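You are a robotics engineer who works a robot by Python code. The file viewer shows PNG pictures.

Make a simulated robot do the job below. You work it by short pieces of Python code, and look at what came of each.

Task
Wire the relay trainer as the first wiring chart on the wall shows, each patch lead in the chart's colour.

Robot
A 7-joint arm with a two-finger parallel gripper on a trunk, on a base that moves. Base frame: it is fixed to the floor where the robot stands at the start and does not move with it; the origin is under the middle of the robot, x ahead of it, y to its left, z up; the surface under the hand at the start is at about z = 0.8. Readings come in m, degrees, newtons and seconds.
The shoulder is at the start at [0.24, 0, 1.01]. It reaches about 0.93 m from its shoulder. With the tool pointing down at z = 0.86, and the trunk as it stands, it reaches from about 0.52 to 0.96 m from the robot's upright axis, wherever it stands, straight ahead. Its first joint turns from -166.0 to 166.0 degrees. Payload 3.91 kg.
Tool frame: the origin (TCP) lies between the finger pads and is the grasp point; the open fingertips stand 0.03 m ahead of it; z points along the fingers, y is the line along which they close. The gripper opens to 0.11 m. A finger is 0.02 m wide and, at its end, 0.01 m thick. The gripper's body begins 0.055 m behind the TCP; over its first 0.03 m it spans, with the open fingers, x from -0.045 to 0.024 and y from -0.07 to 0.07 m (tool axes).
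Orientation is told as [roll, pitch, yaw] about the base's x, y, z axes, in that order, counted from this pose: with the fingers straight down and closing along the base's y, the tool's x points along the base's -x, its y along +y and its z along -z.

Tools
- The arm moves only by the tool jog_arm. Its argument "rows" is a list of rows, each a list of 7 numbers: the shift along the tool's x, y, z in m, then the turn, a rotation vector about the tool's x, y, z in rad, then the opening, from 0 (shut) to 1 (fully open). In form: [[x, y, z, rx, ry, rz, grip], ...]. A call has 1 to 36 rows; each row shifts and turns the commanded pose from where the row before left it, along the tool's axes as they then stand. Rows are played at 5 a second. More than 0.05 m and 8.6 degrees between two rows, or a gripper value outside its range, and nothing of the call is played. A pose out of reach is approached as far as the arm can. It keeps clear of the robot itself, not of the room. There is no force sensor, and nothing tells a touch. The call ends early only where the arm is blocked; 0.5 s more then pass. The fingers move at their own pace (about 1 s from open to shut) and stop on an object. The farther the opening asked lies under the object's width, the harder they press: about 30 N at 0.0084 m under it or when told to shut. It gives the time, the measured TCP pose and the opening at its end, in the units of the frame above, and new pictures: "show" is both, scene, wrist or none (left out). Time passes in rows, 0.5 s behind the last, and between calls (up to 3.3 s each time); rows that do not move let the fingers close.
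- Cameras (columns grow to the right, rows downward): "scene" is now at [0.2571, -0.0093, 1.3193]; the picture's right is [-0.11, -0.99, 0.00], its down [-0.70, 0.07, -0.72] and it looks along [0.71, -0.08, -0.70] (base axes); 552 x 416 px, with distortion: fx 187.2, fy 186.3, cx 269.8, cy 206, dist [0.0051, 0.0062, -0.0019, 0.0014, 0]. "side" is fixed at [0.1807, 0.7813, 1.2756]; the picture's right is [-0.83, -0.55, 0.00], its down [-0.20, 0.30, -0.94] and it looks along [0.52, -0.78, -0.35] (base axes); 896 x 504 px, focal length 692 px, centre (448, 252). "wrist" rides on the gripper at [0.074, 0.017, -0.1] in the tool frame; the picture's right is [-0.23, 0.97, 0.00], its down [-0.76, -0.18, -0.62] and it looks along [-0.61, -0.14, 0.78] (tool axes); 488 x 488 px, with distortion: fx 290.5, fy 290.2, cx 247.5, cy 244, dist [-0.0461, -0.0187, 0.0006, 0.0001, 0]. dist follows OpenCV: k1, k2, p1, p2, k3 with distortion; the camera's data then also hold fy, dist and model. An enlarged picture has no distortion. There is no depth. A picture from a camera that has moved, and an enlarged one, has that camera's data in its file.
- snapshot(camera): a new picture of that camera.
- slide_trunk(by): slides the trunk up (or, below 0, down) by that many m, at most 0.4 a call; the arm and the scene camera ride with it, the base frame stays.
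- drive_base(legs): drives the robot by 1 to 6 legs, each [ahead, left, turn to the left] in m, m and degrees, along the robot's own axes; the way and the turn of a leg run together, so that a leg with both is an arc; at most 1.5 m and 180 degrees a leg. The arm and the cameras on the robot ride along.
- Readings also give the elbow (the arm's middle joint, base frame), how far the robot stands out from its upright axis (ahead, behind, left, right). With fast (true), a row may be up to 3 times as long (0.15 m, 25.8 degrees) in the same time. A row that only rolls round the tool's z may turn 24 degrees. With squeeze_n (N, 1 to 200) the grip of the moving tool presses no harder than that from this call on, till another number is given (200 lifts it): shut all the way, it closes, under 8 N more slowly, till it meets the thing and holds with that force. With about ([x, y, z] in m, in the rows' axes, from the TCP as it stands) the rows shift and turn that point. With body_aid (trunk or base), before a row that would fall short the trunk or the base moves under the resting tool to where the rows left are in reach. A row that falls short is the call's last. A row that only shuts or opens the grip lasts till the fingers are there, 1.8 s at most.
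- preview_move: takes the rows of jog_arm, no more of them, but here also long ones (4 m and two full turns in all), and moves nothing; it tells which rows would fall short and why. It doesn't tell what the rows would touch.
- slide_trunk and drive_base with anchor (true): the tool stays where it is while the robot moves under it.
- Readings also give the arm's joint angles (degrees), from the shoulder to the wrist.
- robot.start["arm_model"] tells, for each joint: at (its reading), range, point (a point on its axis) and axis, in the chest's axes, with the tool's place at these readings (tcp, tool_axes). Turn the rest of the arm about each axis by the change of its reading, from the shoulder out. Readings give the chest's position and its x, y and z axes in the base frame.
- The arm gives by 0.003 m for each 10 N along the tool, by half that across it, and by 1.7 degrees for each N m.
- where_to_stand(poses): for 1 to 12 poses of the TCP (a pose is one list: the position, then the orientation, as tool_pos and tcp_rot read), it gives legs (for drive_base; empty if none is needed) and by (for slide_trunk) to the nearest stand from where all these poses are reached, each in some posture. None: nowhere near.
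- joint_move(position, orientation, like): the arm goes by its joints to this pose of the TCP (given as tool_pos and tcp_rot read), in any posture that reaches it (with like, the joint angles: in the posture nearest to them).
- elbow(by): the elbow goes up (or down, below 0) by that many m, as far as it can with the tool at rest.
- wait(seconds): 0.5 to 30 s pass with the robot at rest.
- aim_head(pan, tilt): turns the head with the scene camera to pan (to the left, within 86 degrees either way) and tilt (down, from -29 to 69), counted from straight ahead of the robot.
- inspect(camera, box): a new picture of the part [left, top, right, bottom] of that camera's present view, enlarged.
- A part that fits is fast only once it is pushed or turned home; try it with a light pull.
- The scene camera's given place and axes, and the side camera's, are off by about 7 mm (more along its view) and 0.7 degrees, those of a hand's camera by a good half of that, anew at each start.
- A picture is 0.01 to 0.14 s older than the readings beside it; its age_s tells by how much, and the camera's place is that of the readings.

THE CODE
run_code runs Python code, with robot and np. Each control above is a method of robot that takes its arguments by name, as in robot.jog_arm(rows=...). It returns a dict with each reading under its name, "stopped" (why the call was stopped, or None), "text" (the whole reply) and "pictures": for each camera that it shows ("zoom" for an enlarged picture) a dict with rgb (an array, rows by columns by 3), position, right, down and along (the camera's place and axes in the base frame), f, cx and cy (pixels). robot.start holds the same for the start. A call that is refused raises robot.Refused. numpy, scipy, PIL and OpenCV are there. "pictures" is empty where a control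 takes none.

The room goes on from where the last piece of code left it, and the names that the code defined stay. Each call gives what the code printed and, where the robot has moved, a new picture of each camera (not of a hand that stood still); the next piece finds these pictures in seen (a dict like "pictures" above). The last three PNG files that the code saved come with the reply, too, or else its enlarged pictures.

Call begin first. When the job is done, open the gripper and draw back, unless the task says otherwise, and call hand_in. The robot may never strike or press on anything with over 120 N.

Request:
begin()

```text
The code runs in /workdir/runs/start0.
t: 0.0
tool_pos: [0.5489, -0.0897, 1.0698]
tcp_rot: [0.0, 0.0, 0.0]
grip_width: 0.1099
joint angles: [-46.2, 103.1, 51.9, 121.1, 56.7, 113.5, 93.5]
elbow: [0.4976, 0.2315, 1.113]
trunk travel left (down, up): [-0.525, 0.157]
robot x, y, heading: [0.0026, -0.0024, 0.1]
stands out: [0.599, 0.34, 0.34, 0.34]
chest position: [0.1402, 0.0001, 1.0088]
chest axes: [[1.0, 0.0, 0.0], [0.0, 1.0, 0.0], [0.0, 0.0, 1.0]]
head pan, tilt: [-6.1, 44.3]
at 0 s; pictures: scene, wrist, side
```

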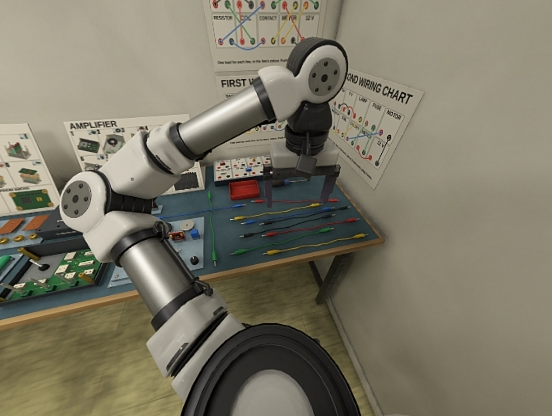

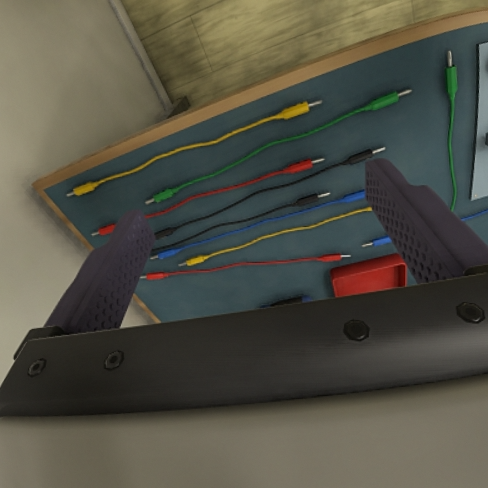

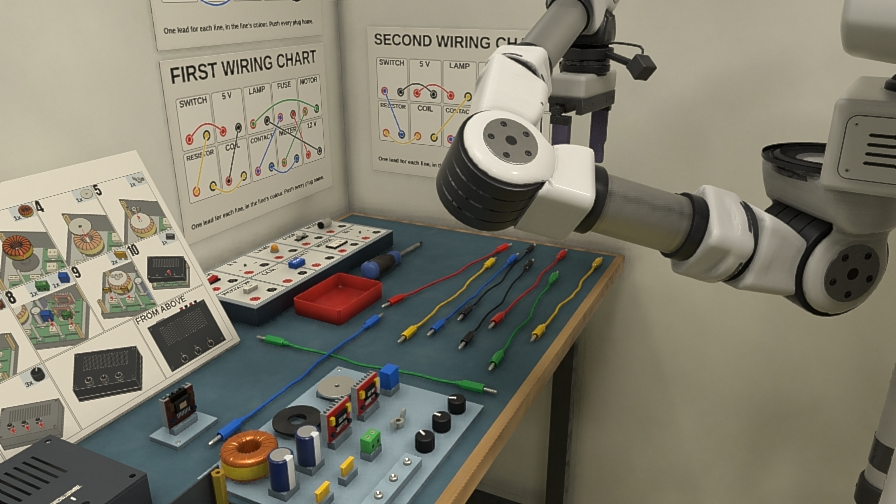

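```python
from PIL import Image
import cv2, json
print(robot.start.keys())
print(robot.start['arm_model'])
def sv(p,name):
    Image.fromarray(p['rgb']).save(name)
r=robot.inspect(camera='side',box=[150,40,350,240]); sv(r['pictures']['zoom'],'a.png'); print(r['text']); print({k:v for k,v in r['pictures']['zoom'].items() if k!='rgb'}, r['pictures']['zoom']['rgb'].shape)
r=robot.inspect(camera='side',box=[190,190,430,340]); sv(r['pictures']['zoom'],'b.png')
r=robot.inspect(camera='side',box=[350,220,640,400]); sv(r['pictures']['zoom'],'c.png')
```

```text
dict_keys(['stopped', 'text', 't', 'tool_pos', 'tcp_rot', 'grip_width', 'joint angles', 'elbow', 'trunk travel left (down, up)', 'robot x, y, heading', 'stands out', 'chest position', 'chest axes', 'head pan, tilt', 'pictures', 'arm_model'])
{'at': [-46.24, 103.06, 51.86, 121.07, 56.66, 113.49, 93.51], 'range': [[-164.0, 164.0], [-66.0, 124.0], [-147.0, 147.0], [2.0, 147.0], [-164.0, 164.0], [-115.0, 115.0], [-172.0, 172.0]], 'point': [[0.1, 0.0, 0.1], [0.1, 0.0, 0.0], [0.1728, 0.076, 0.0244], [0.3592, 0.2305, 0.1026], [0.3946, 0.1346, 0.1663], [0.4084, -0.0895, 0.2639], [0.4084, -0.0895, 0.1939]], 'axis': [[0.0, 0.0, -1.0], [0.7222, -0.6916, 0.0], [0.6738, 0.7036, 0.226], [0.5689, -0.2987, -0.7662], [0.0562, -0.9154, 0.3986], [0.9981, 0.0612, 0.0], [0.0, 0.0, -1.0]], 'slides': [False, False, False, False, False, False, False], 'tcp': [0.4084, -0.0895, 0.0589], 'tool_axes': [[-1.0, -0.0001, 0.0], [-0.0001, 1.0, 0.0], [0.0, 0.0, -1.0]]}
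2.52 times; it has an f, cx and cy of its own
{'position': array([0.1807, 0.7813, 1.2756]), 'right': array([-0.8326, -0.5539,  0.    ]), 'down': array([-0.1963,  0.2951, -0.9351]), 'along': array([ 0.5179, -0.7786, -0.3544]), 'f': 1744.8, 'cx': 947.0, 'cy': 534.2, 'age_s': 0.018} (504, 896, 3)
at 0 s; pictures: a.png, b.png, c.png
```

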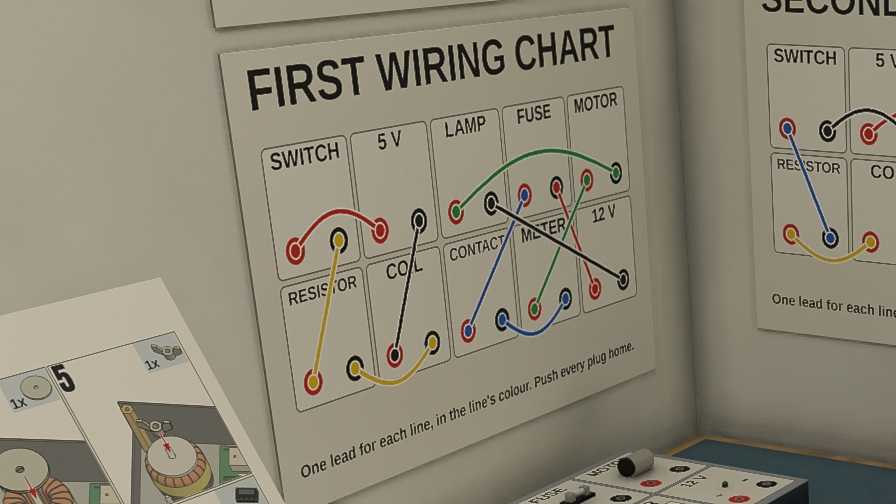

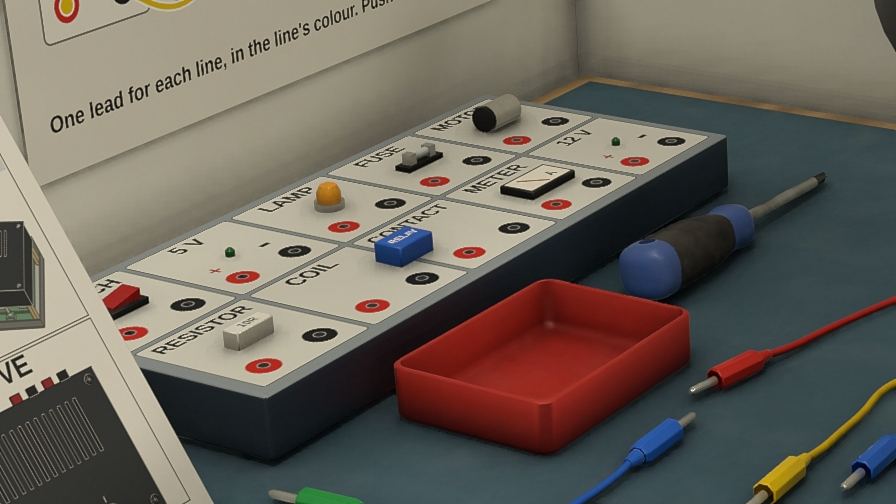

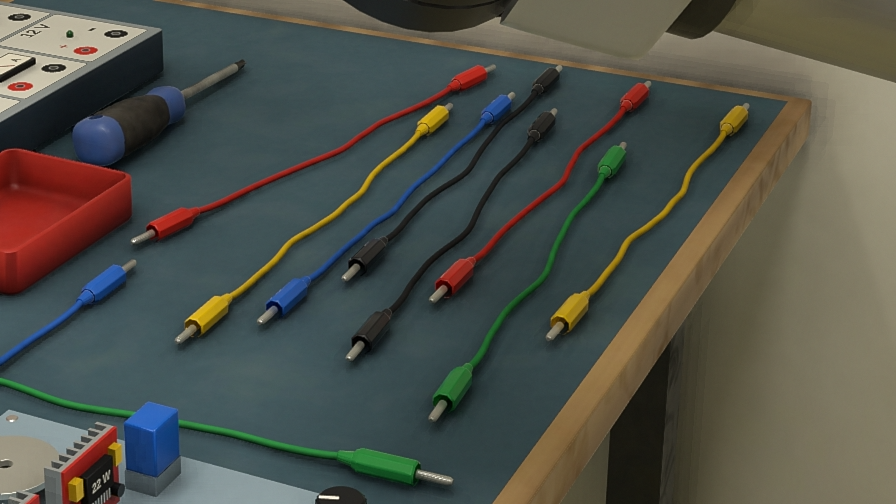

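```python
r=robot.inspect(camera='side',box=[170,80,260,205]); sv(r['pictures']['zoom'],'a.png'); print(r['text'])
r=robot.inspect(camera='side',box=[240,85,335,185]); sv(r['pictures']['zoom'],'b.png')
r=robot.inspect(camera='scene',box=[180,130,400,290]); sv(r['pictures']['zoom'],'c.png')
```

```text
4.03 times; it has an f, cx and cy of its own
at 0 s; pictures: a.png, b.png, c.png
```

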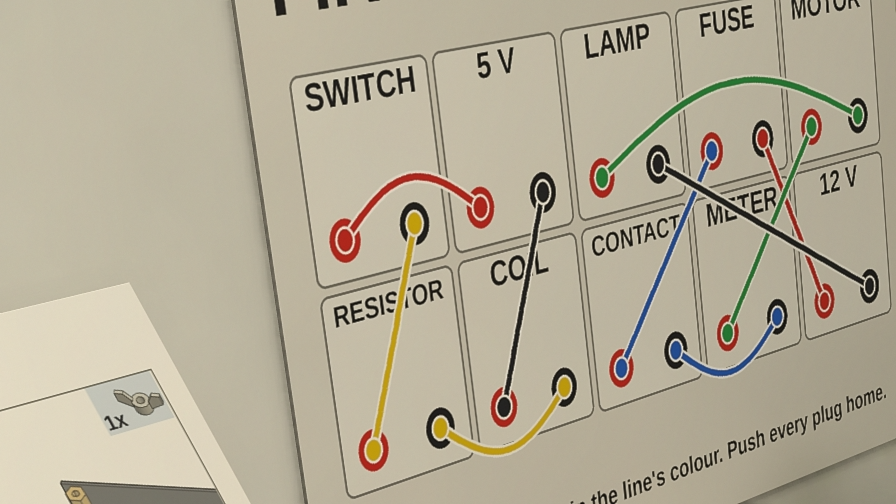

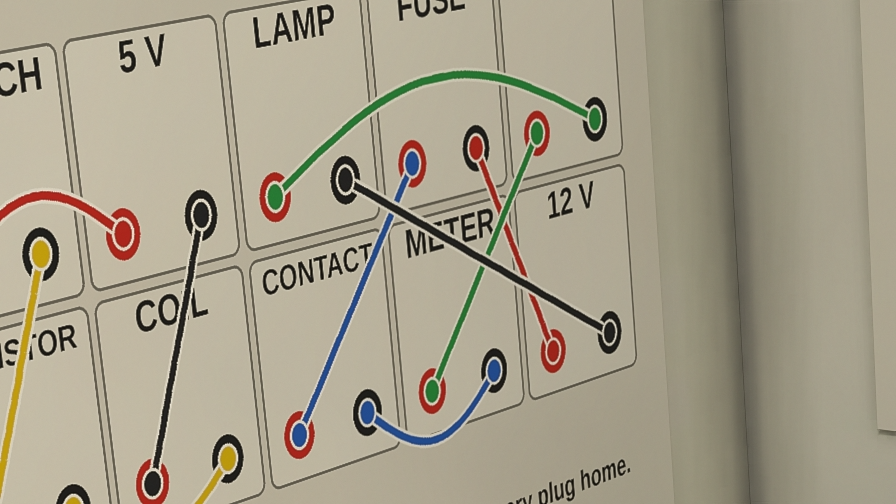

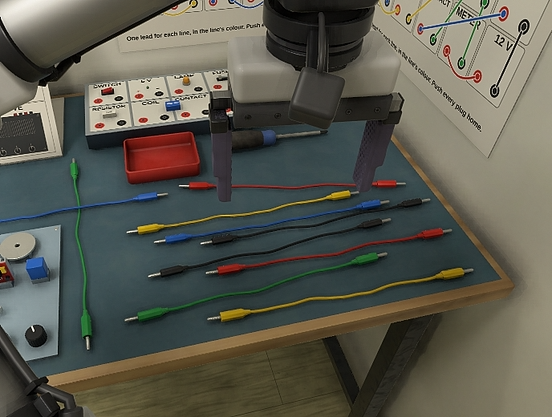

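```python
from scipy.spatial.transform import Rotation as Rot
np.set_printoptions(precision=4,suppress=True,linewidth=160)
R0=np.diag([-1.,1,-1])
def rpy2R(rpy): return Rot.from_euler('xyz',rpy,degrees=True).as_matrix()@R0
def R2rpy(R): return Rot.from_matrix(R@R0.T).as_euler('xyz',degrees=True)
def ray(p,u,v):
    if 'dist' in p and p['dist'] is not None:
        K=np.array([[p['f'],0,p['cx']],[0,p.get('fy',p['f']),p['cy']],[0,0,1]])
        x,y=cv2.undistortPoints(np.array([[[u,v]]],float),K,np.array(p['dist'],float))[0,0]
    else:
        x=(u-p['cx'])/p['f']; y=(v-p['cy'])/p['f']
    d=p['along']+x*p['right']+y*p['down']
    return np.array(p['position']),d/np.linalg.norm(d)
def hit(p,u,v,z):
    o,d=ray(p,u,v); return o+d*(z-o[2])/d[2]
def tri(rs):
    A=np.zeros((3,3));b=np.zeros(3)
    for o,d in rs:
        M=np.eye(3)-np.outer(d,d);A+=M;b+=M@o
    X=np.linalg.solve(A,b)
    return X,[np.linalg.norm(np.cross(X-o,d)) for o,d in rs]
P=robot.start['pictures']
for k in P: print(k,{a:b for a,b in P[k].items() if a!='rgb'})
zs=r['pictures']['zoom']
zb=robot.inspect(camera='side',box=[190,190,430,340])['pictures']['zoom']
zc=robot.inspect(camera='side',box=[350,220,640,400])['pictures']['zoom']
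print('table corner',tri([ray(zs,513,281),ray(zc,810,100)]))
print('board FL top',tri([ray(zs,86,135),ray(zb,270,398)]))
print('yellow tipL',tri([ray(zs,207,320),ray(zc,549,338)]))
print('red tipL',tri([ray(zs,178,186),ray(zc,133,241)]))
for n,(u,v) in dict(Rr=(264,366),Rb=(319,334),Cr=(372,306),Cb=(422,278),Kr=(469,252),Kb=(513,228),Mr=(556,204),Mb=(596,182),Tr=(634,161),Tb=(671,141),Sb=(188,304),Vr=(242,277),Mob=(555,121),FR=(727,135)).items():
    print(n,hit(zb,u,v,0.835))
print('back right corner',hit(zb,590,78,0.8))
```

```text
scene {'position': array([ 0.2571, -0.0093,  1.3193]), 'right': array([-0.1056, -0.9944,  0.    ]), 'down': array([-0.6951,  0.0738, -0.7151]), 'along': array([ 0.7111, -0.0755, -0.699 ]), 'f': 187.2, 'cx': 269.8, 'cy': 206.0, 'fy': 186.3, 'dist': array([ 0.0051,  0.0062, -0.0019,  0.0014,  0.    ]), 'model': 'radial', 'age_s': 0.045}
wrist {'position': array([ 0.474 , -0.072 ,  1.1702]), 'right': array([0.2266, 0.974 , 0.0016]), 'down': array([ 0.7618, -0.1783,  0.6228]), 'along': array([ 0.6069, -0.1399, -0.7824]), 'f': 290.5, 'cx': 247.5, 'cy': 244.0, 'fy': 290.2, 'dist': array([-0.0461, -0.0187,  0.0006,  0.0001,  0.    ]), 'model': 'radial', 'age_s': 0.027}
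side {'position': array([0.1807, 0.7813, 1.2756]), 'right': array([-0.8326, -0.5539,  0.    ]), 'down': array([-0.1963,  0.2951, -0.9351]), 'along': array([ 0.5179, -0.7786, -0.3544]), 'f': 692.4, 'cx': 448.0, 'cy': 252.0, 'age_s': 0.018}
table corner (array([ 0.5829, -0.4259,  0.8036]), [np.float64(0.001494660962366868), np.float64(0.0014946609623671533)])
board FL top (array([0.934 , 0.1612, 0.8311]), [np.float64(0.0009404185459135292), np.float64(0.0009404185459136045)])
yellow tipL (array([ 0.5691, -0.0184,  0.8054]), [np.float64(0.0008520898094779723), np.float64(0.0008520898094780259)])
red tipL (array([0.8177, 0.0093, 0.8052]), [np.float64(0.0017126806640692675), np.float64(0.0017126806640693922)])
Rr [0.9573 0.1439 0.835 ]
Rb [0.9635 0.105  0.835 ]
Cr [0.9673 0.0676 0.835 ]
Cb [0.9726 0.0288 0.835 ]
Kr [ 0.9775 -0.0095  0.835 ]
Kb [ 0.982 -0.047  0.835]
Mr [ 0.9872 -0.0863  0.835 ]
Mb [ 0.992  -0.1244  0.835 ]
Tr [ 0.9969 -0.1626  0.835 ]
Tb [ 1.0014 -0.201   0.835 ]
Sb [1.043 0.115 0.835]
Vr [1.0478 0.0773 0.835 ]
Mob [ 1.0817 -0.1911  0.835 ]
FR [ 0.981  -0.2274  0.835 ]
back right corner [ 1.1949 -0.3502  0.8   ]
at 0 s; pictures: 008_zoom.png, 009_zoom.png
```

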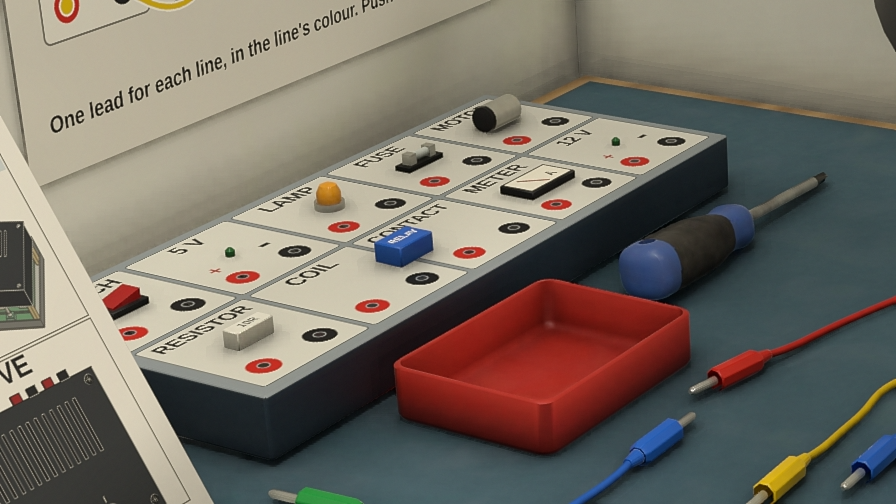

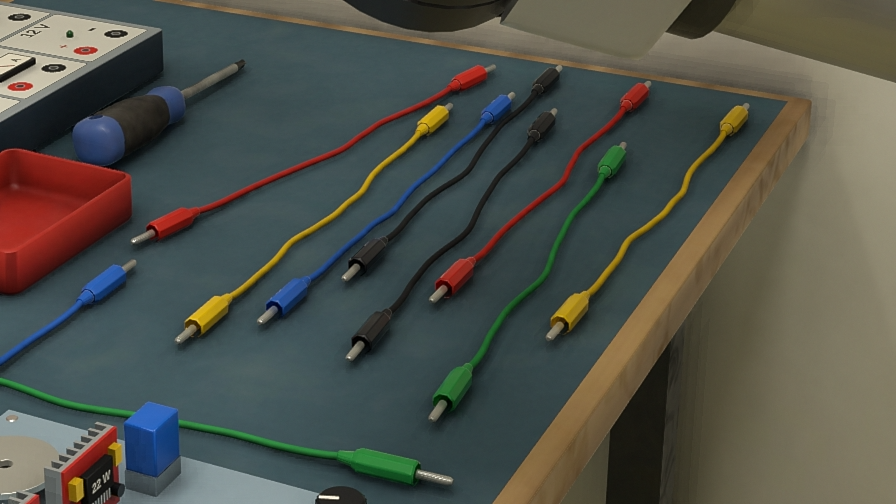

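```python
import os
print(os.getcwd())
lib = r'''
import numpy as np, cv2, pickle
from PIL import Image, ImageDraw
from scipy.spatial.transform import Rotation as Rot
from scipy.optimize import least_squares
AM=robot.start['arm_model']
q_at=np.array(AM['at']); q_rng=np.array(AM['range']); q_pt=np.array(AM['point']); q_ax=np.array(AM['axis']); q_ax/=np.linalg.norm(q_ax,axis=1)[:,None]
def fk(q,chest,Rc=np.eye(3)):
    R=np.eye(3);t=np.zeros(3);pts=[];axs=[]
    for i in range(7):
        pts.append(R@q_pt[i]+t);axs.append(R@q_ax[i])
        Ri=Rot.from_rotvec(q_ax[i]*np.radians(q[i]-q_at[i])).as_matrix()
        t=t+R@(q_pt[i]-Ri@q_pt[i]);R=R@Ri
    p=R@np.array(AM['tcp'])+t
    return Rc@p+chest,Rc@R@R0,np.array(pts)@Rc.T+chest,np.array(axs)@Rc.T
def ik(p,R,q0,chest,Rc=np.eye(3),it=60):
    q=np.array(q0,float)
    for k in range(it):
        pp,RR,pts,axs=fk(q,chest,Rc)
        e=np.r_[p-pp,0.3*Rot.from_matrix(R@RR.T).as_rotvec()]
        J=np.vstack([np.cross(axs,pp-pts).T,0.3*axs.T])
        if np.linalg.norm(e)<1e-4:break
        dq=np.degrees(J.T@np.linalg.solve(J@J.T+1e-4*np.eye(6),e))
        m=np.abs(dq).max()
        if m>15:dq*=15/m
        q=np.clip(q+dq,q_rng[:,0],q_rng[:,1])
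    return q,np.linalg.norm(e),pts
class S: pass
S.last=robot.start; S.grip=1.0
def upd(r):
    if 'tool_pos' in r: S.last=r
    return r
def pose(): return np.array(S.last['tool_pos']),rpy2R(S.last['tcp_rot'])
def st():
    r=S.last
    print('t',r['t'],'pos',r['tool_pos'],'rot',r['tcp_rot'],'w',r['grip_width'],'q',r['joint angles'],'elbow',r['elbow'],'chest',r['chest position'],'stop',r['stopped'])
'''
exec(lib)
print(fk(q_at,np.array(robot.start['chest position']))[:3])
r=robot.inspect(camera='side',box=[500,0,700,180]); sv(r['pictures']['zoom'],'a.png')
r=robot.inspect(camera='wrist',box=[0,0,488,488]); sv(r['pictures']['zoom'],'b.png');print({k:v for k,v in r['pictures']['zoom'].items() if k!='rgb'}, r['pictures']['zoom']['rgb'].shape)
print(r.keys())
print(robot.preview_move(rows=[[0,0,0,0,0.3,0,1]])['text'])
```

```text
/workdir/runs/start0
(array([ 0.5486, -0.0894,  1.0677]), array([[-1.,  0.,  0.],
       [ 0.,  1.,  0.],
       [ 0.,  0., -1.]]), array([[ 0.2402,  0.0001,  1.1088],
       [ 0.2402,  0.0001,  1.0088],
       [ 0.313 ,  0.0761,  1.0332],
       [ 0.4994,  0.2306,  1.1114],
       [ 0.5348,  0.1347,  1.1751],
       [ 0.5486, -0.0894,  1.2727],
       [ 0.5486, -0.0894,  1.2027]]))
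{'position': array([ 0.474 , -0.072 ,  1.1702]), 'right': array([0.2266, 0.974 , 0.0016]), 'down': array([ 0.7618, -0.1783,  0.6228]), 'along': array([ 0.6069, -0.1399, -0.7824]), 'f': 234.9, 'cx': 251.0, 'cy': 245.9, 'age_s': 0.027} (488, 488, 3)
dict_keys(['stopped', 'text', '0.81 times; it has an f, cx and cy of its own', 'pictures'])
every row is in reach
at 0 s; pictures: scene, wrist, side, a.png, b.png
```

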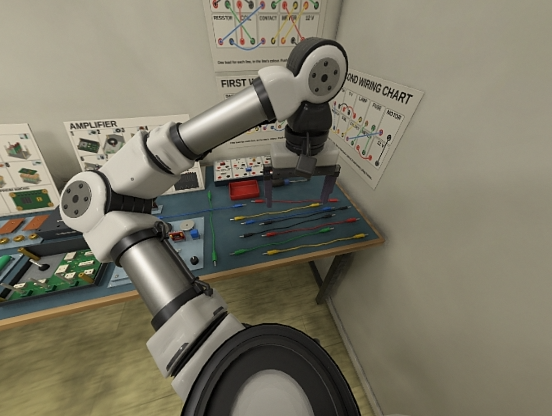

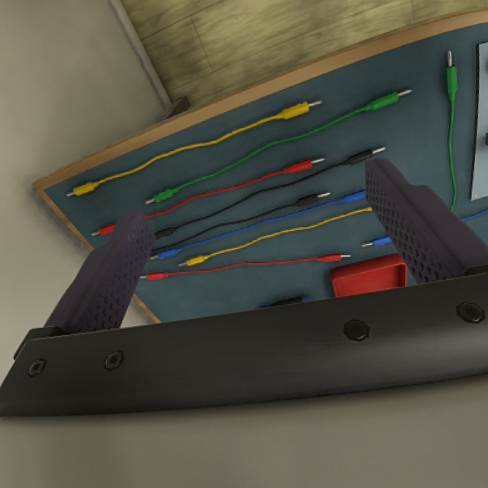

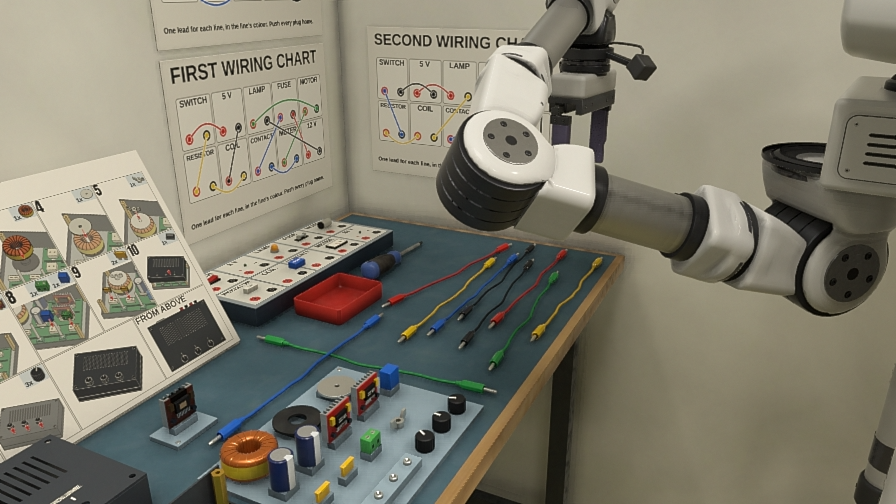

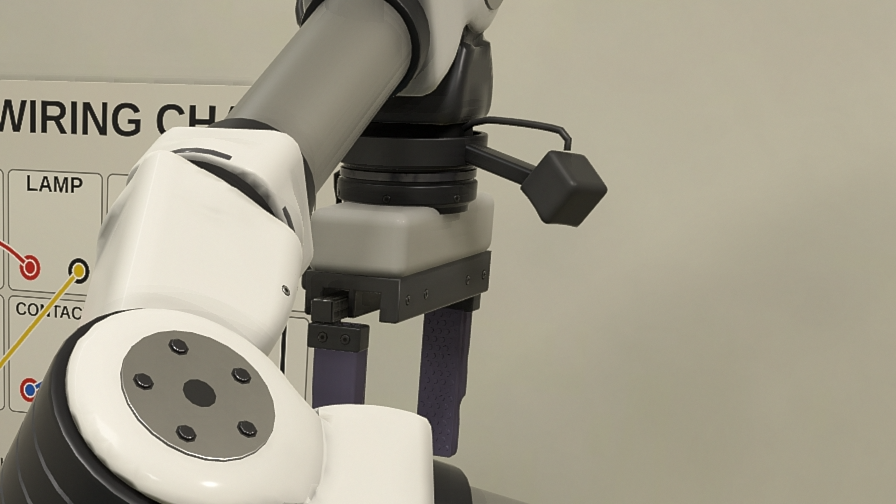

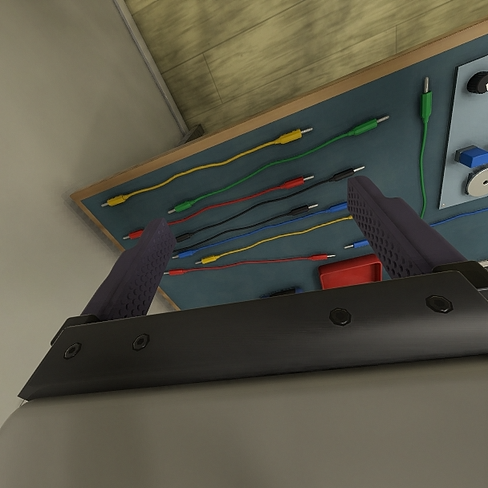

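```python
r=upd(robot.slide_trunk(by=0.12)); st()
r=upd(robot.drive_base(legs=[[0.15,0,0]])); print(r['text'])
```

```text
t 2.0 pos [0.5481, -0.0885, 1.1875] rot [0.0, 0.0, 0.0] w 0.1099 q [-46.2, 103.2, 51.8, 120.9, 56.5, 113.6, 93.6] elbow [0.4982, 0.2291, 1.2309] chest [0.1395, 0.0004, 1.127] stop None
t: 3.8
tool_pos: [0.6997, -0.0888, 1.1877]
tcp_rot: [0.0, 0.0, 0.1]
grip_width: 0.1099
joint angles: [-46.2, 103.3, 51.7, 120.8, 56.5, 113.6, 93.6]
elbow: [0.6513, 0.2291, 1.2321]
trunk travel left (down, up): [-0.643, 0.039]
robot x, y, heading: [0.152, -0.0003, -0.0]
stands out: [0.599, 0.34, 0.34, 0.34]
chest position: [0.2921, 0.0004, 1.1283]
chest axes: [[1.0, 0.0017, -0.0003], [-0.0017, 1.0, 0.0], [0.0003, 0.0, 1.0]]
head pan, tilt: [-6.1, 44.3]
at 4 s; pictures: scene, wrist, side
```

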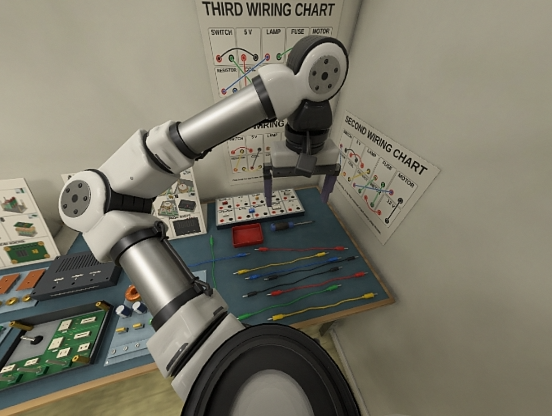

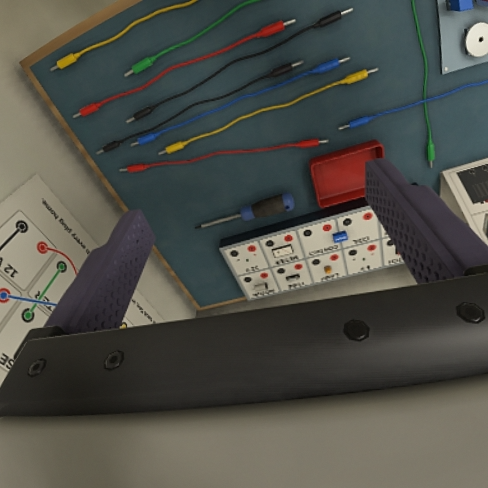

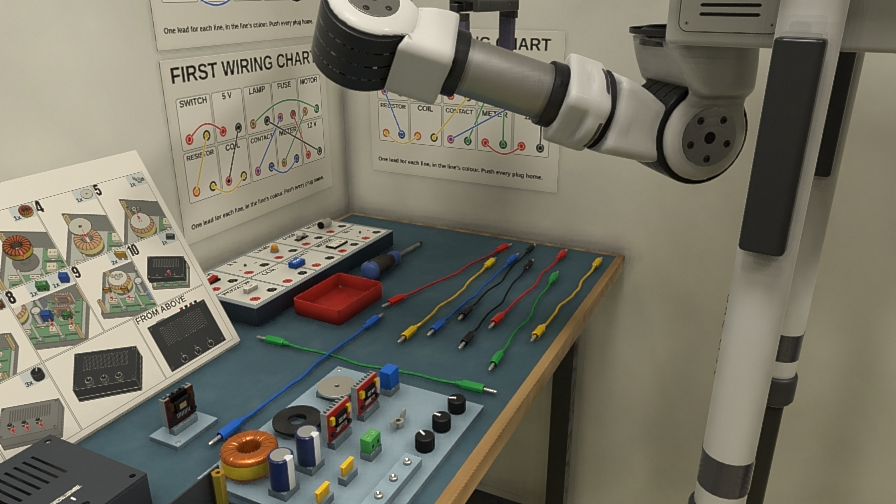

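```python
lib2 = r'''
def mkrows(p0,Ra,wps,step=0.03,ang=6.0,g0=None):
    rows=[];p=p0.copy();R=Ra.copy()
    for w in wps:
        pt,Rt,g=w[0],w[1],w[2]
        stp=w[3] if len(w)>3 and w[3] else step
        pt=p if pt is None else np.array(pt,float); Rt=R if Rt is None else Rt
        rv=Rot.from_matrix(R.T@Rt).as_rotvec()
        n=max(1,int(np.ceil(max(np.linalg.norm(pt-p)/stp,np.degrees(np.linalg.norm(rv))/ang)-1e-9)))
        ps=p.copy()
        for i in range(n):
            pn=ps+(pt-ps)*(i+1)/n
            d=R.T@(pn-p)
            rows.append([float(x) for x in (*d,*(rv/n),g)])
            R=R@Rot.from_rotvec(rv/n).as_matrix();p=pn
    return rows,p,R
def sync():
    S.p,S.R=pose()
def path(wps,step=0.03,ang=6.0,show=None,quiet=False,settle=1):
    wps=[(w[0],w[1],S.grip if (len(w)<3 or w[2] is None) else w[2],w[3] if len(w)>3 else None) for w in wps]
    rows,p,R=mkrows(S.p,S.R,wps,step,ang)
    g=rows[-1][6]
    rows+= [[0,0,0,0,0,0,g]]*settle
    for i in range(0,len(rows),36):
        kw={}
        if show and i+36>=len(rows): kw['show']=show
        r=upd(robot.jog_arm(rows=rows[i:i+36],**kw))
        if r['stopped']:
            S.grip=g; print('STOPPED',r['text']); sync(); raise RuntimeError('stopped')
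    S.p,S.R,S.grip=p,R,g
    pm,Rm=pose()
    S.err=(pm-p, np.degrees(Rot.from_matrix(Rm@R.T).as_rotvec()))
    if not quiet: print('at',np.round(pm,4),r['tcp_rot'],'err mm',np.round(S.err[0]*1e3,1),'deg',np.round(S.err[1],1),'w',r['grip_width'],'q',np.round(r['joint angles']).astype(int),'elb',np.round(r['elbow'],2))
    if np.linalg.norm(S.err[0])>0.012: print('BIG ERR',r['text']); raise RuntimeError('big error')
    return r
def go(p=None,R=None,g=None,**kw): return path([(p,R,g)],**kw)
def prev(wps):
    wps=[(w[0],w[1],S.grip) for w in wps]
    rows,p,R=mkrows(S.p,S.R,wps,10,1000)
    return robot.preview_move(rows=rows)['text']
def snap(cam):
    p=robot.snapshot(camera=cam)['pictures'][cam]; p['tp'],p['tR']=pose(); p['cp'],p['cR']=S.p.copy(),S.R.copy(); p['cam']=cam; return p
def zoom(cam,box):
    p=robot.inspect(camera=cam,box=[float(b) for b in box])['pictures']['zoom']; p['tp'],p['tR']=pose(); p['cp'],p['cR']=S.p.copy(),S.R.copy(); p['cam']=cam; return p
'''
exec(lib2)
sync()
print(prev([([0.93,-0.03,1.0],rpy2R([0,0,7]))]))
r=go([0.93,-0.03,1.0],rpy2R([0,0,7]))
print(r['text'])
views=[snap('wrist')]
```

```text
every row is in reach
at [ 0.932  -0.0314  1.0013] [-0.2, -0.2, 6.8] err mm [ 2.  -1.4  1.3] deg [-0.2 -0.2 -0.2] w 0.1099 q [-44  97  85  93  83  94 123] elb [0.67 0.22 1.17]
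t: 7.2
tool_pos: [0.932, -0.0314, 1.0013]
tcp_rot: [-0.2, -0.2, 6.8]
grip_width: 0.1099
joint angles: [-43.6, 96.9, 85.1, 93.2, 82.8, 94.3, 123.2]
elbow: [0.6746, 0.2241, 1.1738]
joints allow a turn about the tool's z of: [50.0, -300.0]
trunk travel left (down, up): [-0.643, 0.039]
robot x, y, heading: [0.1525, -0.0003, -0.0]
stands out: [0.831, 0.34, 0.34, 0.34]
chest position: [0.2916, 0.0007, 1.1269]
chest axes: [[1.0, 0.0017, 0.0], [-0.0017, 1.0, 0.0], [0.0, 0.0, 1.0]]
head pan, tilt: [-6.1, 44.3]
at 7 s; pictures: scene, wrist, side
```

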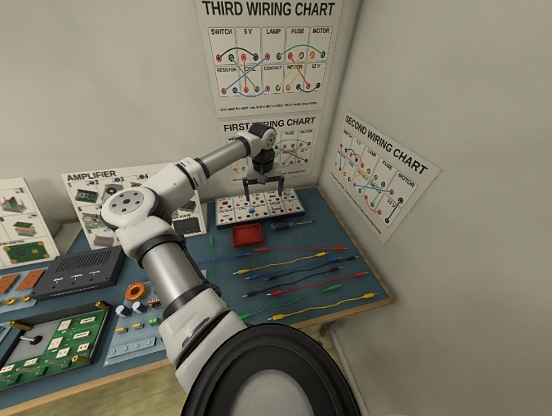

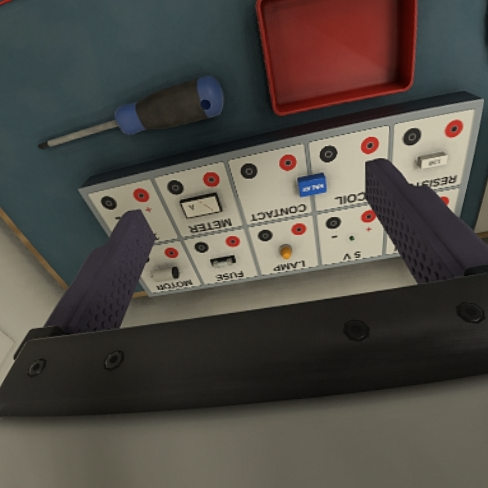

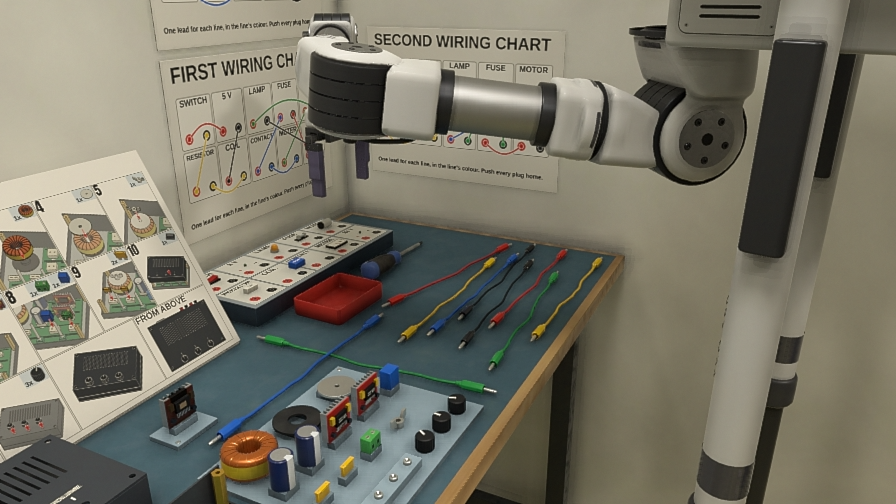

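```python
def rec(tag=''):
    w=snap('wrist'); views.append(w); return w
views=[]
rec()
z=zoom('wrist',[230,110,400,280]); sv(z,'a.png')
for p,rpy in [([0.98,-0.10,0.97],[0,0,7]),([0.98,0.05,0.97],[0,0,7]),([0.99,-0.02,0.98],[0,-20,7]),([0.97,-0.03,0.95],[0,-38,7]),([0.99,-0.08,0.97],[0,-20,40]),([0.99,-0.06,0.98],[0,0,55]),([0.98,-0.02,0.98],[0,-20,-20])]:
    t=prev([(p,rpy2R(rpy))])
    if 'every row' not in t: print(t); continue
    go(p,rpy2R(rpy),settle=3); rec()
ims=[v['rgb'] for v in views]
while len(ims)<8: ims.append(ims[0]*0)
Image.fromarray(np.vstack([np.hstack(ims[:4]),np.hstack(ims[4:8])])).save('b.png')
```

```text
at [ 0.981  -0.1014  0.9713] [-0.1, -0.2, 6.8] err mm [ 1.  -1.4  1.3] deg [-0.1 -0.2 -0.2] w 0.1099 q [-30  95  89  80  85  92 124] elb [0.72 0.15 1.16]
at [0.9784 0.0501 0.9702] [-0.2, -0.2, 6.8] err mm [-1.6  0.1  0.2] deg [-0.2 -0.2 -0.2] w 0.1099 q [-46  95  88  82  85  92 137] elb [0.67 0.23 1.16]
at [ 0.9895 -0.0197  0.9821] [0.1, -19.9, 7.1] err mm [-0.5  0.3  2.1] deg [0.1 0.1 0.1] w 0.1099 q [-45  97  89  97 100  80 120] elb [0.67 0.23 1.17]
at [ 0.9696 -0.0284  0.9496] [0.1, -37.8, 7.2] err mm [-0.4  1.6 -0.4] deg [0.1 0.2 0.3] w 0.1099 q [-50  93  96 113 126  72 102] elb [0.64 0.25 1.15]
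at [ 0.9903 -0.0775  0.9691] [-0.2, -19.8, 40.3] err mm [ 0.3  2.5 -0.9] deg [-0.3  0.   0.2] w 0.1099 q [-32  94  90  90 106  93  83] elb [0.71 0.16 1.16]
at [ 0.9919 -0.0582  0.9806] [-0.2, 0.1, 54.9] err mm [1.9 1.8 0.6] deg [-0.2 -0.1 -0.1] w 0.1099 q [-33  90  82  78  91  97  80] elb [0.71 0.17 1.14]
at [ 0.9795 -0.0194  0.9806] [0.0, -19.9, -20.0] err mm [-0.5  0.6  0.6] deg [0.  0.1 0. ] w 0.1099 q [-49  88  82  98 100  80 151] elb [0.65 0.25 1.13]
at 21 s; pictures: scene, wrist, side, a.png, b.png
```

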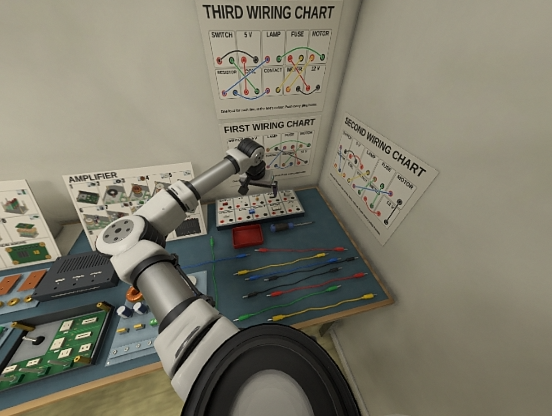

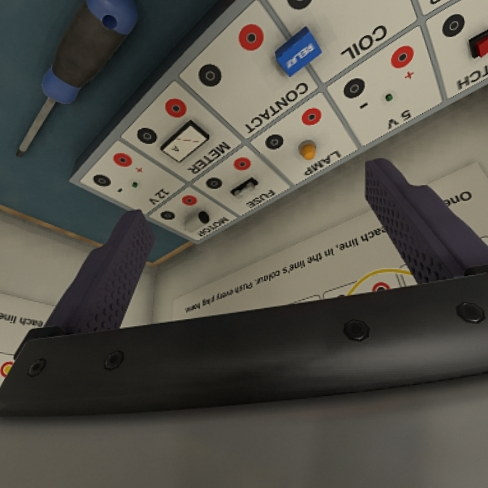

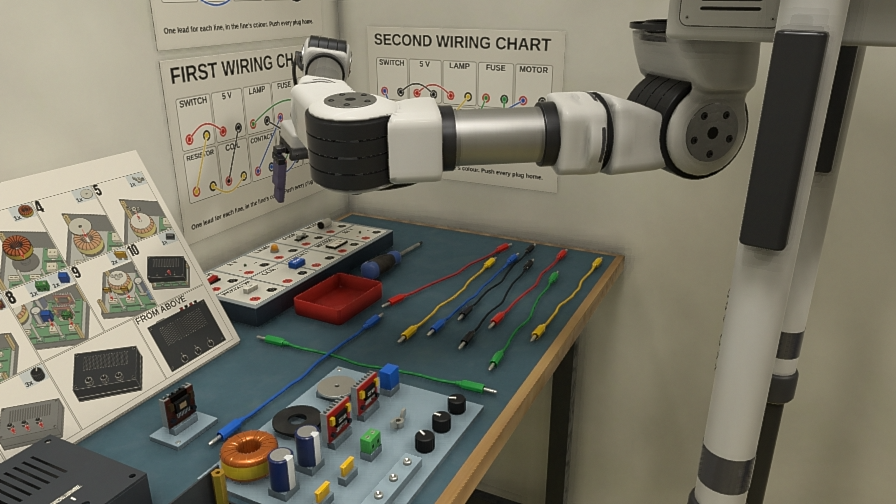

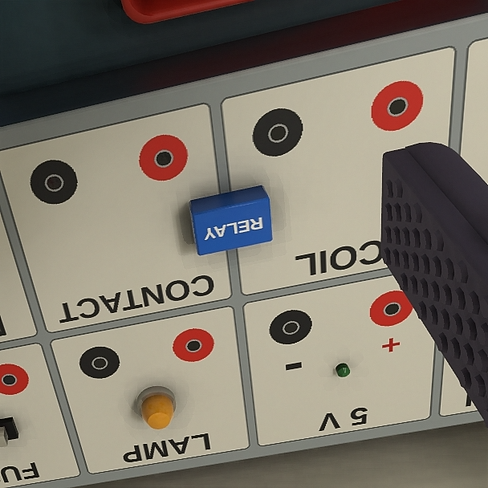

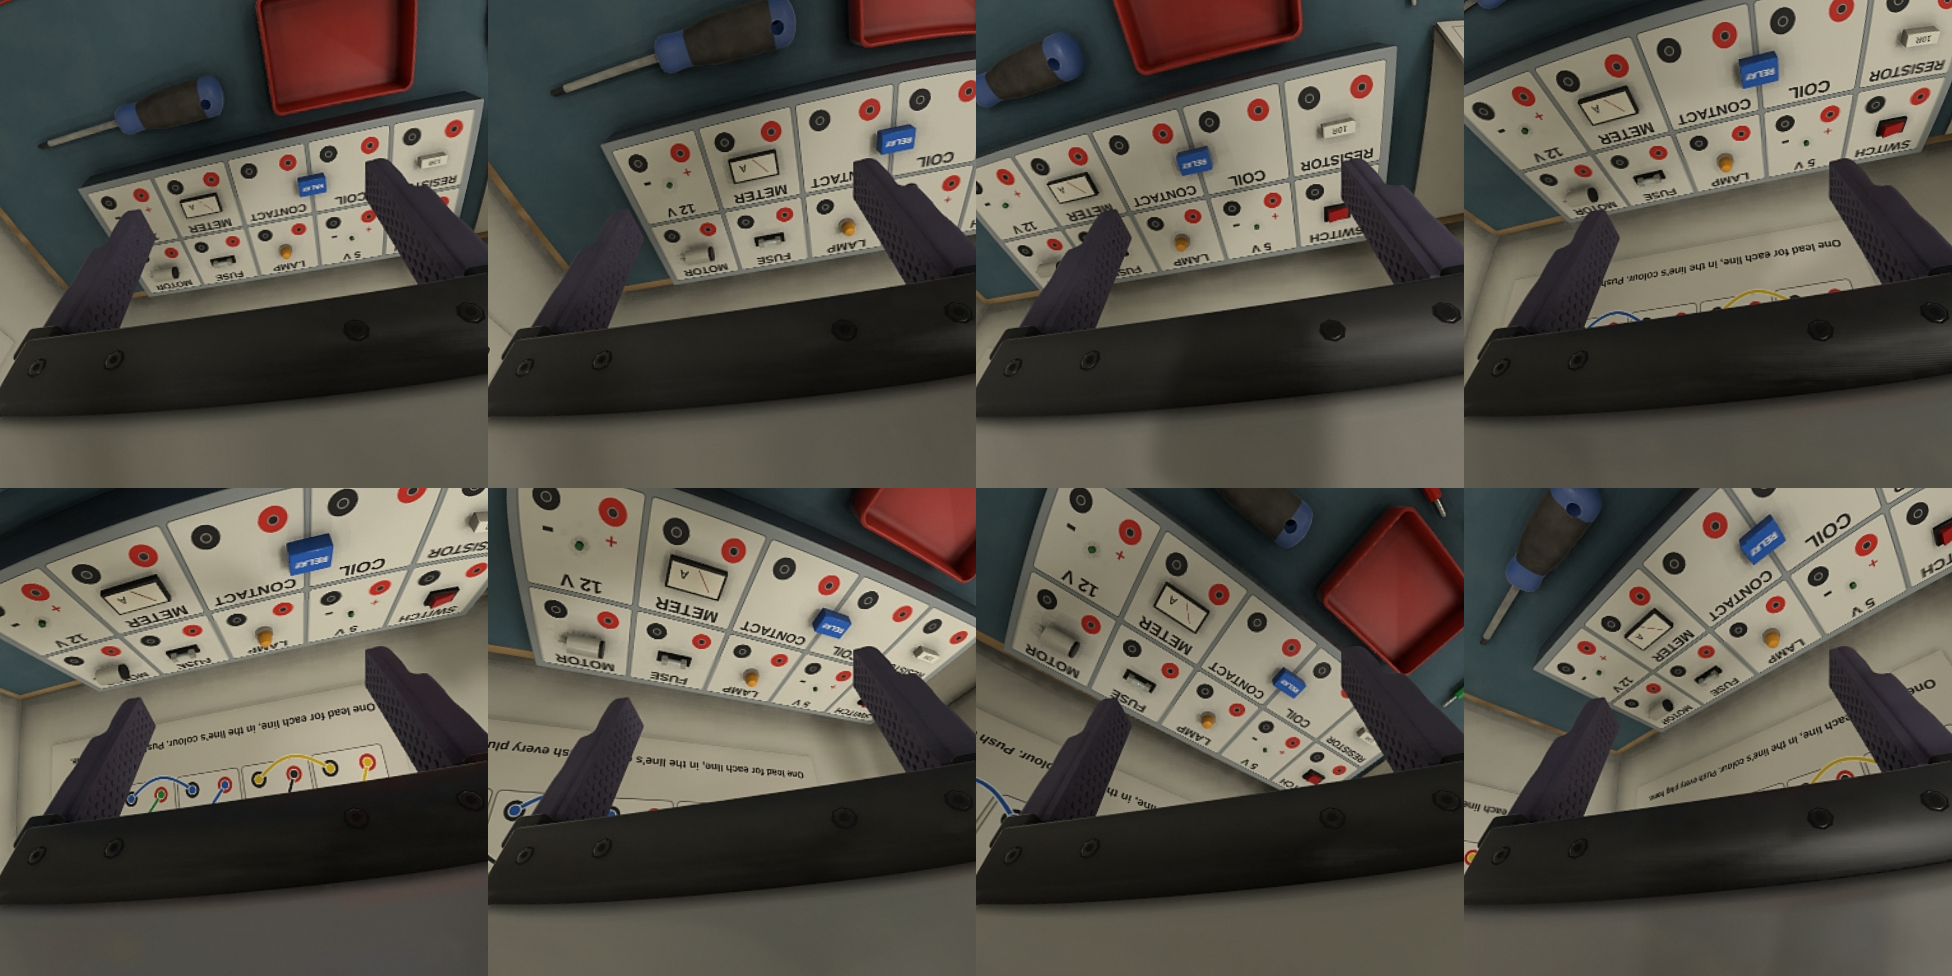

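```python
lib3 = r'''
def camR(p): return np.array([p['right'],p['down'],p['along']]).T   # cam->base
def orth(M):
    U,_,V=np.linalg.svd(M); return U@V
def projc(p,Xc):
    Xc=np.asarray(Xc,float); x=Xc[...,0]/Xc[...,2]; y=Xc[...,1]/Xc[...,2]
    if 'dist' in p:
        k1,k2,p1,p2,k3=p['dist']; r2=x*x+y*y; r2c=np.minimum(r2,2.0); k=1+k1*r2c+k2*r2c**2+k3*r2c**3
        x,y=x*k+2*p1*x*y+p2*(r2+2*x*x), y*k+p1*(r2+2*y*y)+2*p2*x*y
    return np.stack([p['f']*x+p['cx'],p.get('fy',p['f'])*y+p['cy']],-1)
def proj(p,X): return projc(p,(np.asarray(X,float)-p['position'])@camR(p))
def ortho(p,c,half,res,ex=(0,-1,0),ey=(-1,0,0),off=0.0):
    hx,hy=(half,half) if np.isscalar(half) else half
    a=np.arange(-round(hx/res),round(hx/res)+1)*res; b=np.arange(-round(hy/res),round(hy/res)+1)*res
    X=np.array(c)+a[None,:,None]*np.array(ex,float)+b[:,None,None]*np.array(ey,float)
    uv=(proj(p,X)+off).astype(np.float32)
    return cv2.remap(p['rgb'],uv[...,0],uv[...,1],cv2.INTER_CUBIC),X
def find_socket(p,c,search=0.007,res=0.0002,Rd=0.0088):
    im,X=ortho(p,c,search+0.0125,res)
    g=im[...,1].astype(np.float32)
    n=int(round(0.0115/res)); yy,xx=np.mgrid[-n:n+1,-n:n+1]; rr=np.hypot(xx,yy)*res
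    T=np.clip((rr-Rd)/0.001+0.5,0,1).astype(np.float32); M=((rr<0.0115)&(rr>0.005)).astype(np.float32)
    Tm=(T-(T*M).sum()/M.sum())*M
    num=cv2.matchTemplate(g,Tm,cv2.TM_CCORR); s1=cv2.matchTemplate(g,M,cv2.TM_CCORR); s2=cv2.matchTemplate(g*g,M,cv2.TM_CCORR)
    cc=num/np.sqrt(np.maximum(s2-s1*s1/M.sum(),1e3)*(Tm**2).sum())
    j,i=np.unravel_index(cc.argmax(),cc.shape)
    if not(0<i<cc.shape[1]-1 and 0<j<cc.shape[0]-1): return None,None,0
    dx=0.5*(cc[j,i-1]-cc[j,i+1])/(cc[j,i-1]-2*cc[j,i]+cc[j,i+1]); dy=0.5*(cc[j-1,i]-cc[j+1,i])/(cc[j-1,i]-2*cc[j,i]+cc[j+1,i])
    Xs=X[j+n,i+n]+dx*(X[0,1]-X[0,0])+dy*(X[1,0]-X[0,0])
    return Xs,proj(p,Xs),float(cc[j,i])
'''
exec(lib3)
v=views[0]
for n,(u,w) in dict(F0=(454,128),F5=(248,171),F9=(108,203),B3=(333,224),B7=(201,247)).items(): print(n,hit(v,u,w,0.833))
im,X=ortho(views[2],[1.02,-0.03,0.833],(0.24,0.12),0.0005); Image.fromarray(im).save('a.png')
im,X=ortho(views[1],[1.02,-0.03,0.833],(0.24,0.12),0.0005); Image.fromarray(im).save('b.png')
for v in views:
    print(v['tR'].T@(v['position']-v['tp']), (v['tR'].T@camR(v))[:,2])
```

```text
F0 [0.9545 0.1584 0.833 ]
F5 [ 0.9791 -0.0356  0.833 ]
F9 [ 0.9984 -0.1891  0.833 ]
B3 [1.0525 0.0524 0.833 ]
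B7 [ 1.0694 -0.1018  0.833 ]
[ 0.0727  0.0176 -0.0996] [-0.6068 -0.1403  0.7824]
[ 0.0739  0.0177 -0.1017] [-0.6042 -0.1412  0.7843]
[ 0.0726  0.0177 -0.1001] [-0.6065 -0.1423  0.7823]
[ 0.074   0.0165 -0.0987] [-0.6092 -0.141   0.7804]
[ 0.0742  0.0188 -0.1012] [-0.6071 -0.1422  0.7818]
[ 0.0739  0.0165 -0.1005] [-0.6081 -0.1423  0.7809]
[ 0.074   0.0174 -0.1016] [-0.6079 -0.1424  0.7811]
[ 0.0736  0.0176 -0.101 ] [-0.6074 -0.143   0.7814]
at 21 s; pictures: a.png, b.png
```

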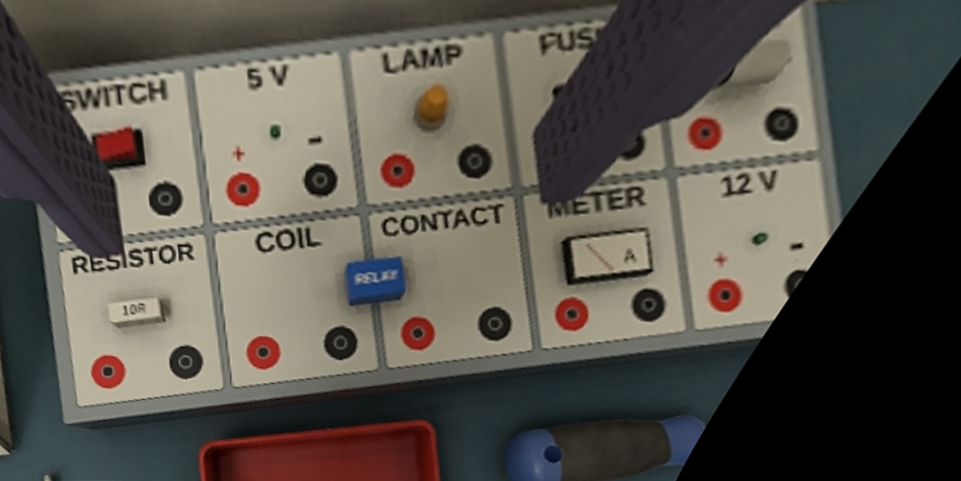

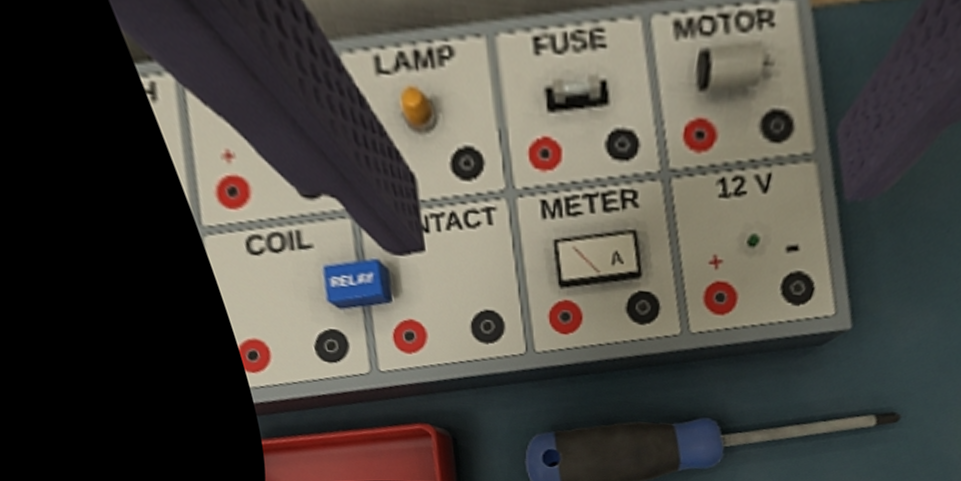

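```python
names=[f'F{i}' for i in range(10)]+[f'B{i}' for i in range(10)]
def grid(b):
    x0,y0,z0,th,pit,dr=b[:6]
    ey=np.array([np.sin(th),-np.cos(th),0]); ex=np.array([np.cos(th),np.sin(th),0])
    return np.array([np.array([x0,y0,z0])+ey*pit*(i-4.5)+ex*dr*k for k in (0,1) for i in range(10)])
b0=np.array([0.9765,-0.0155,0.833,np.radians(7.1),0.039,0.082])
G=grid(b0)
def detect(p,G,search=0.008,thr=0.9):
    out={}
    H,W=p['rgb'].shape[:2]
    for i,c in enumerate(G):
        if (c-p['position'])@p['along']<0.02: continue
        uv=proj(p,c)
        if not(8<uv[0]<W-8 and 8<uv[1]<H-8): continue
        Xs,u,s=find_socket(p,c,search,Rd=0.0082)
        if s>thr: out[i]=(u,Xs,s)
    return out
for v in views:
    v['det']=detect(v,G); print(len(v['det']),np.mean([d[1]-G[i] for i,d in v['det'].items()],0)*1e3,np.std([d[1]-G[i] for i,d in v['det'].items()],0)*1e3)
# free poses, grid fixed in shape
def pnp(p,G,det):
    def f(x):
        q=dict(p); q['position']=p['position']+x[:3]; Rc=Rot.from_rotvec(x[3:]).as_matrix()@orth(camR(p))
        return np.concatenate([projc(p,(G[i]-q['position'])@Rc)-d[0] for i,d in det.items()])
    s=least_squares(f,np.zeros(6),loss='soft_l1',f_scale=0.3)
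    return p['position']+s.x[:3],Rot.from_rotvec(s.x[3:]).as_matrix()@orth(camR(p)),np.sqrt(np.mean(s.fun**2))
for dr in (0.081,0.082,0.083):
    b=b0.copy(); b[5]=dr
    print(dr,[round(pnp(v,grid(b),v['det'])[2],2) for v in views])
for v in views:
    c,Rc,e=pnp(v,G,v['det']); print((c-v['position'])*1e3,np.degrees(Rot.from_matrix(Rc@orth(camR(v)).T).as_rotvec()),e)
```

```text
16 [-0.2312 -0.1207  0.    ] [0.258  0.5735 0.    ]
13 [-2.0655  1.2507  0.    ] [0.1631 0.3536 0.    ]
16 [-0.6954 -2.2774  0.    ] [0.3057 0.5723 0.    ]
17 [-1.428  -1.7531  0.    ] [0.1616 0.4216 0.    ]
14 [-2.0166 -0.2423  0.    ] [0.1017 0.3451 0.    ]
17 [-3.27   -0.1077  0.    ] [0.1627 0.2502 0.    ]
16 [-2.8002 -0.4057  0.    ] [0.1111 0.2072 0.    ]
15 [-2.7626 -1.7542  0.    ] [0.1017 0.3285 0.    ]
0.081 [np.float64(0.12), np.float64(0.23), np.float64(0.25), np.float64(0.28), np.float64(0.23), np.float64(0.37), np.float64(0.33), np.float64(0.29)]
0.082 [np.float64(0.04), np.float64(0.04), np.float64(0.04), np.float64(0.04), np.float64(0.04), np.float64(0.12), np.float64(0.08), np.float64(0.03)]
0.083 [np.float64(0.13), np.float64(0.21), np.float64(0.24), np.float64(0.29), np.float64(0.23), np.float64(0.16), np.float64(0.21), np.float64(0.26)]
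[-0.3987  2.5855  1.4687] [-0.3883  0.0392 -0.148 ] 0.03793249328198717
[ 1.667   0.77   -0.6837] [-0.3824 -0.1408 -0.0886] 0.04188559057046888
[0.7471 4.3954 0.3033] [-0.3824  0.0701 -0.0438] 0.036624726006744386
[1.1389 3.2181 0.785 ] [-0.2092  0.0405 -0.1733] 0.04001565897427568
[ 2.462   1.2503 -0.6627] [-0.1189 -0.0536 -0.1977] 0.04268092560394822
[2.9046 1.106  0.0753] [-0.162  -0.0521 -0.1207] 0.1222858632942691
[2.7853 1.4036 0.427 ] [-0.1993  0.0161 -0.0304] 0.07847927489166087
[ 2.699   3.4191 -0.1871] [-0.258  -0.033  -0.1589] 0.02822705152234646
at 21 s; pictures: none, as the robot has not moved
```

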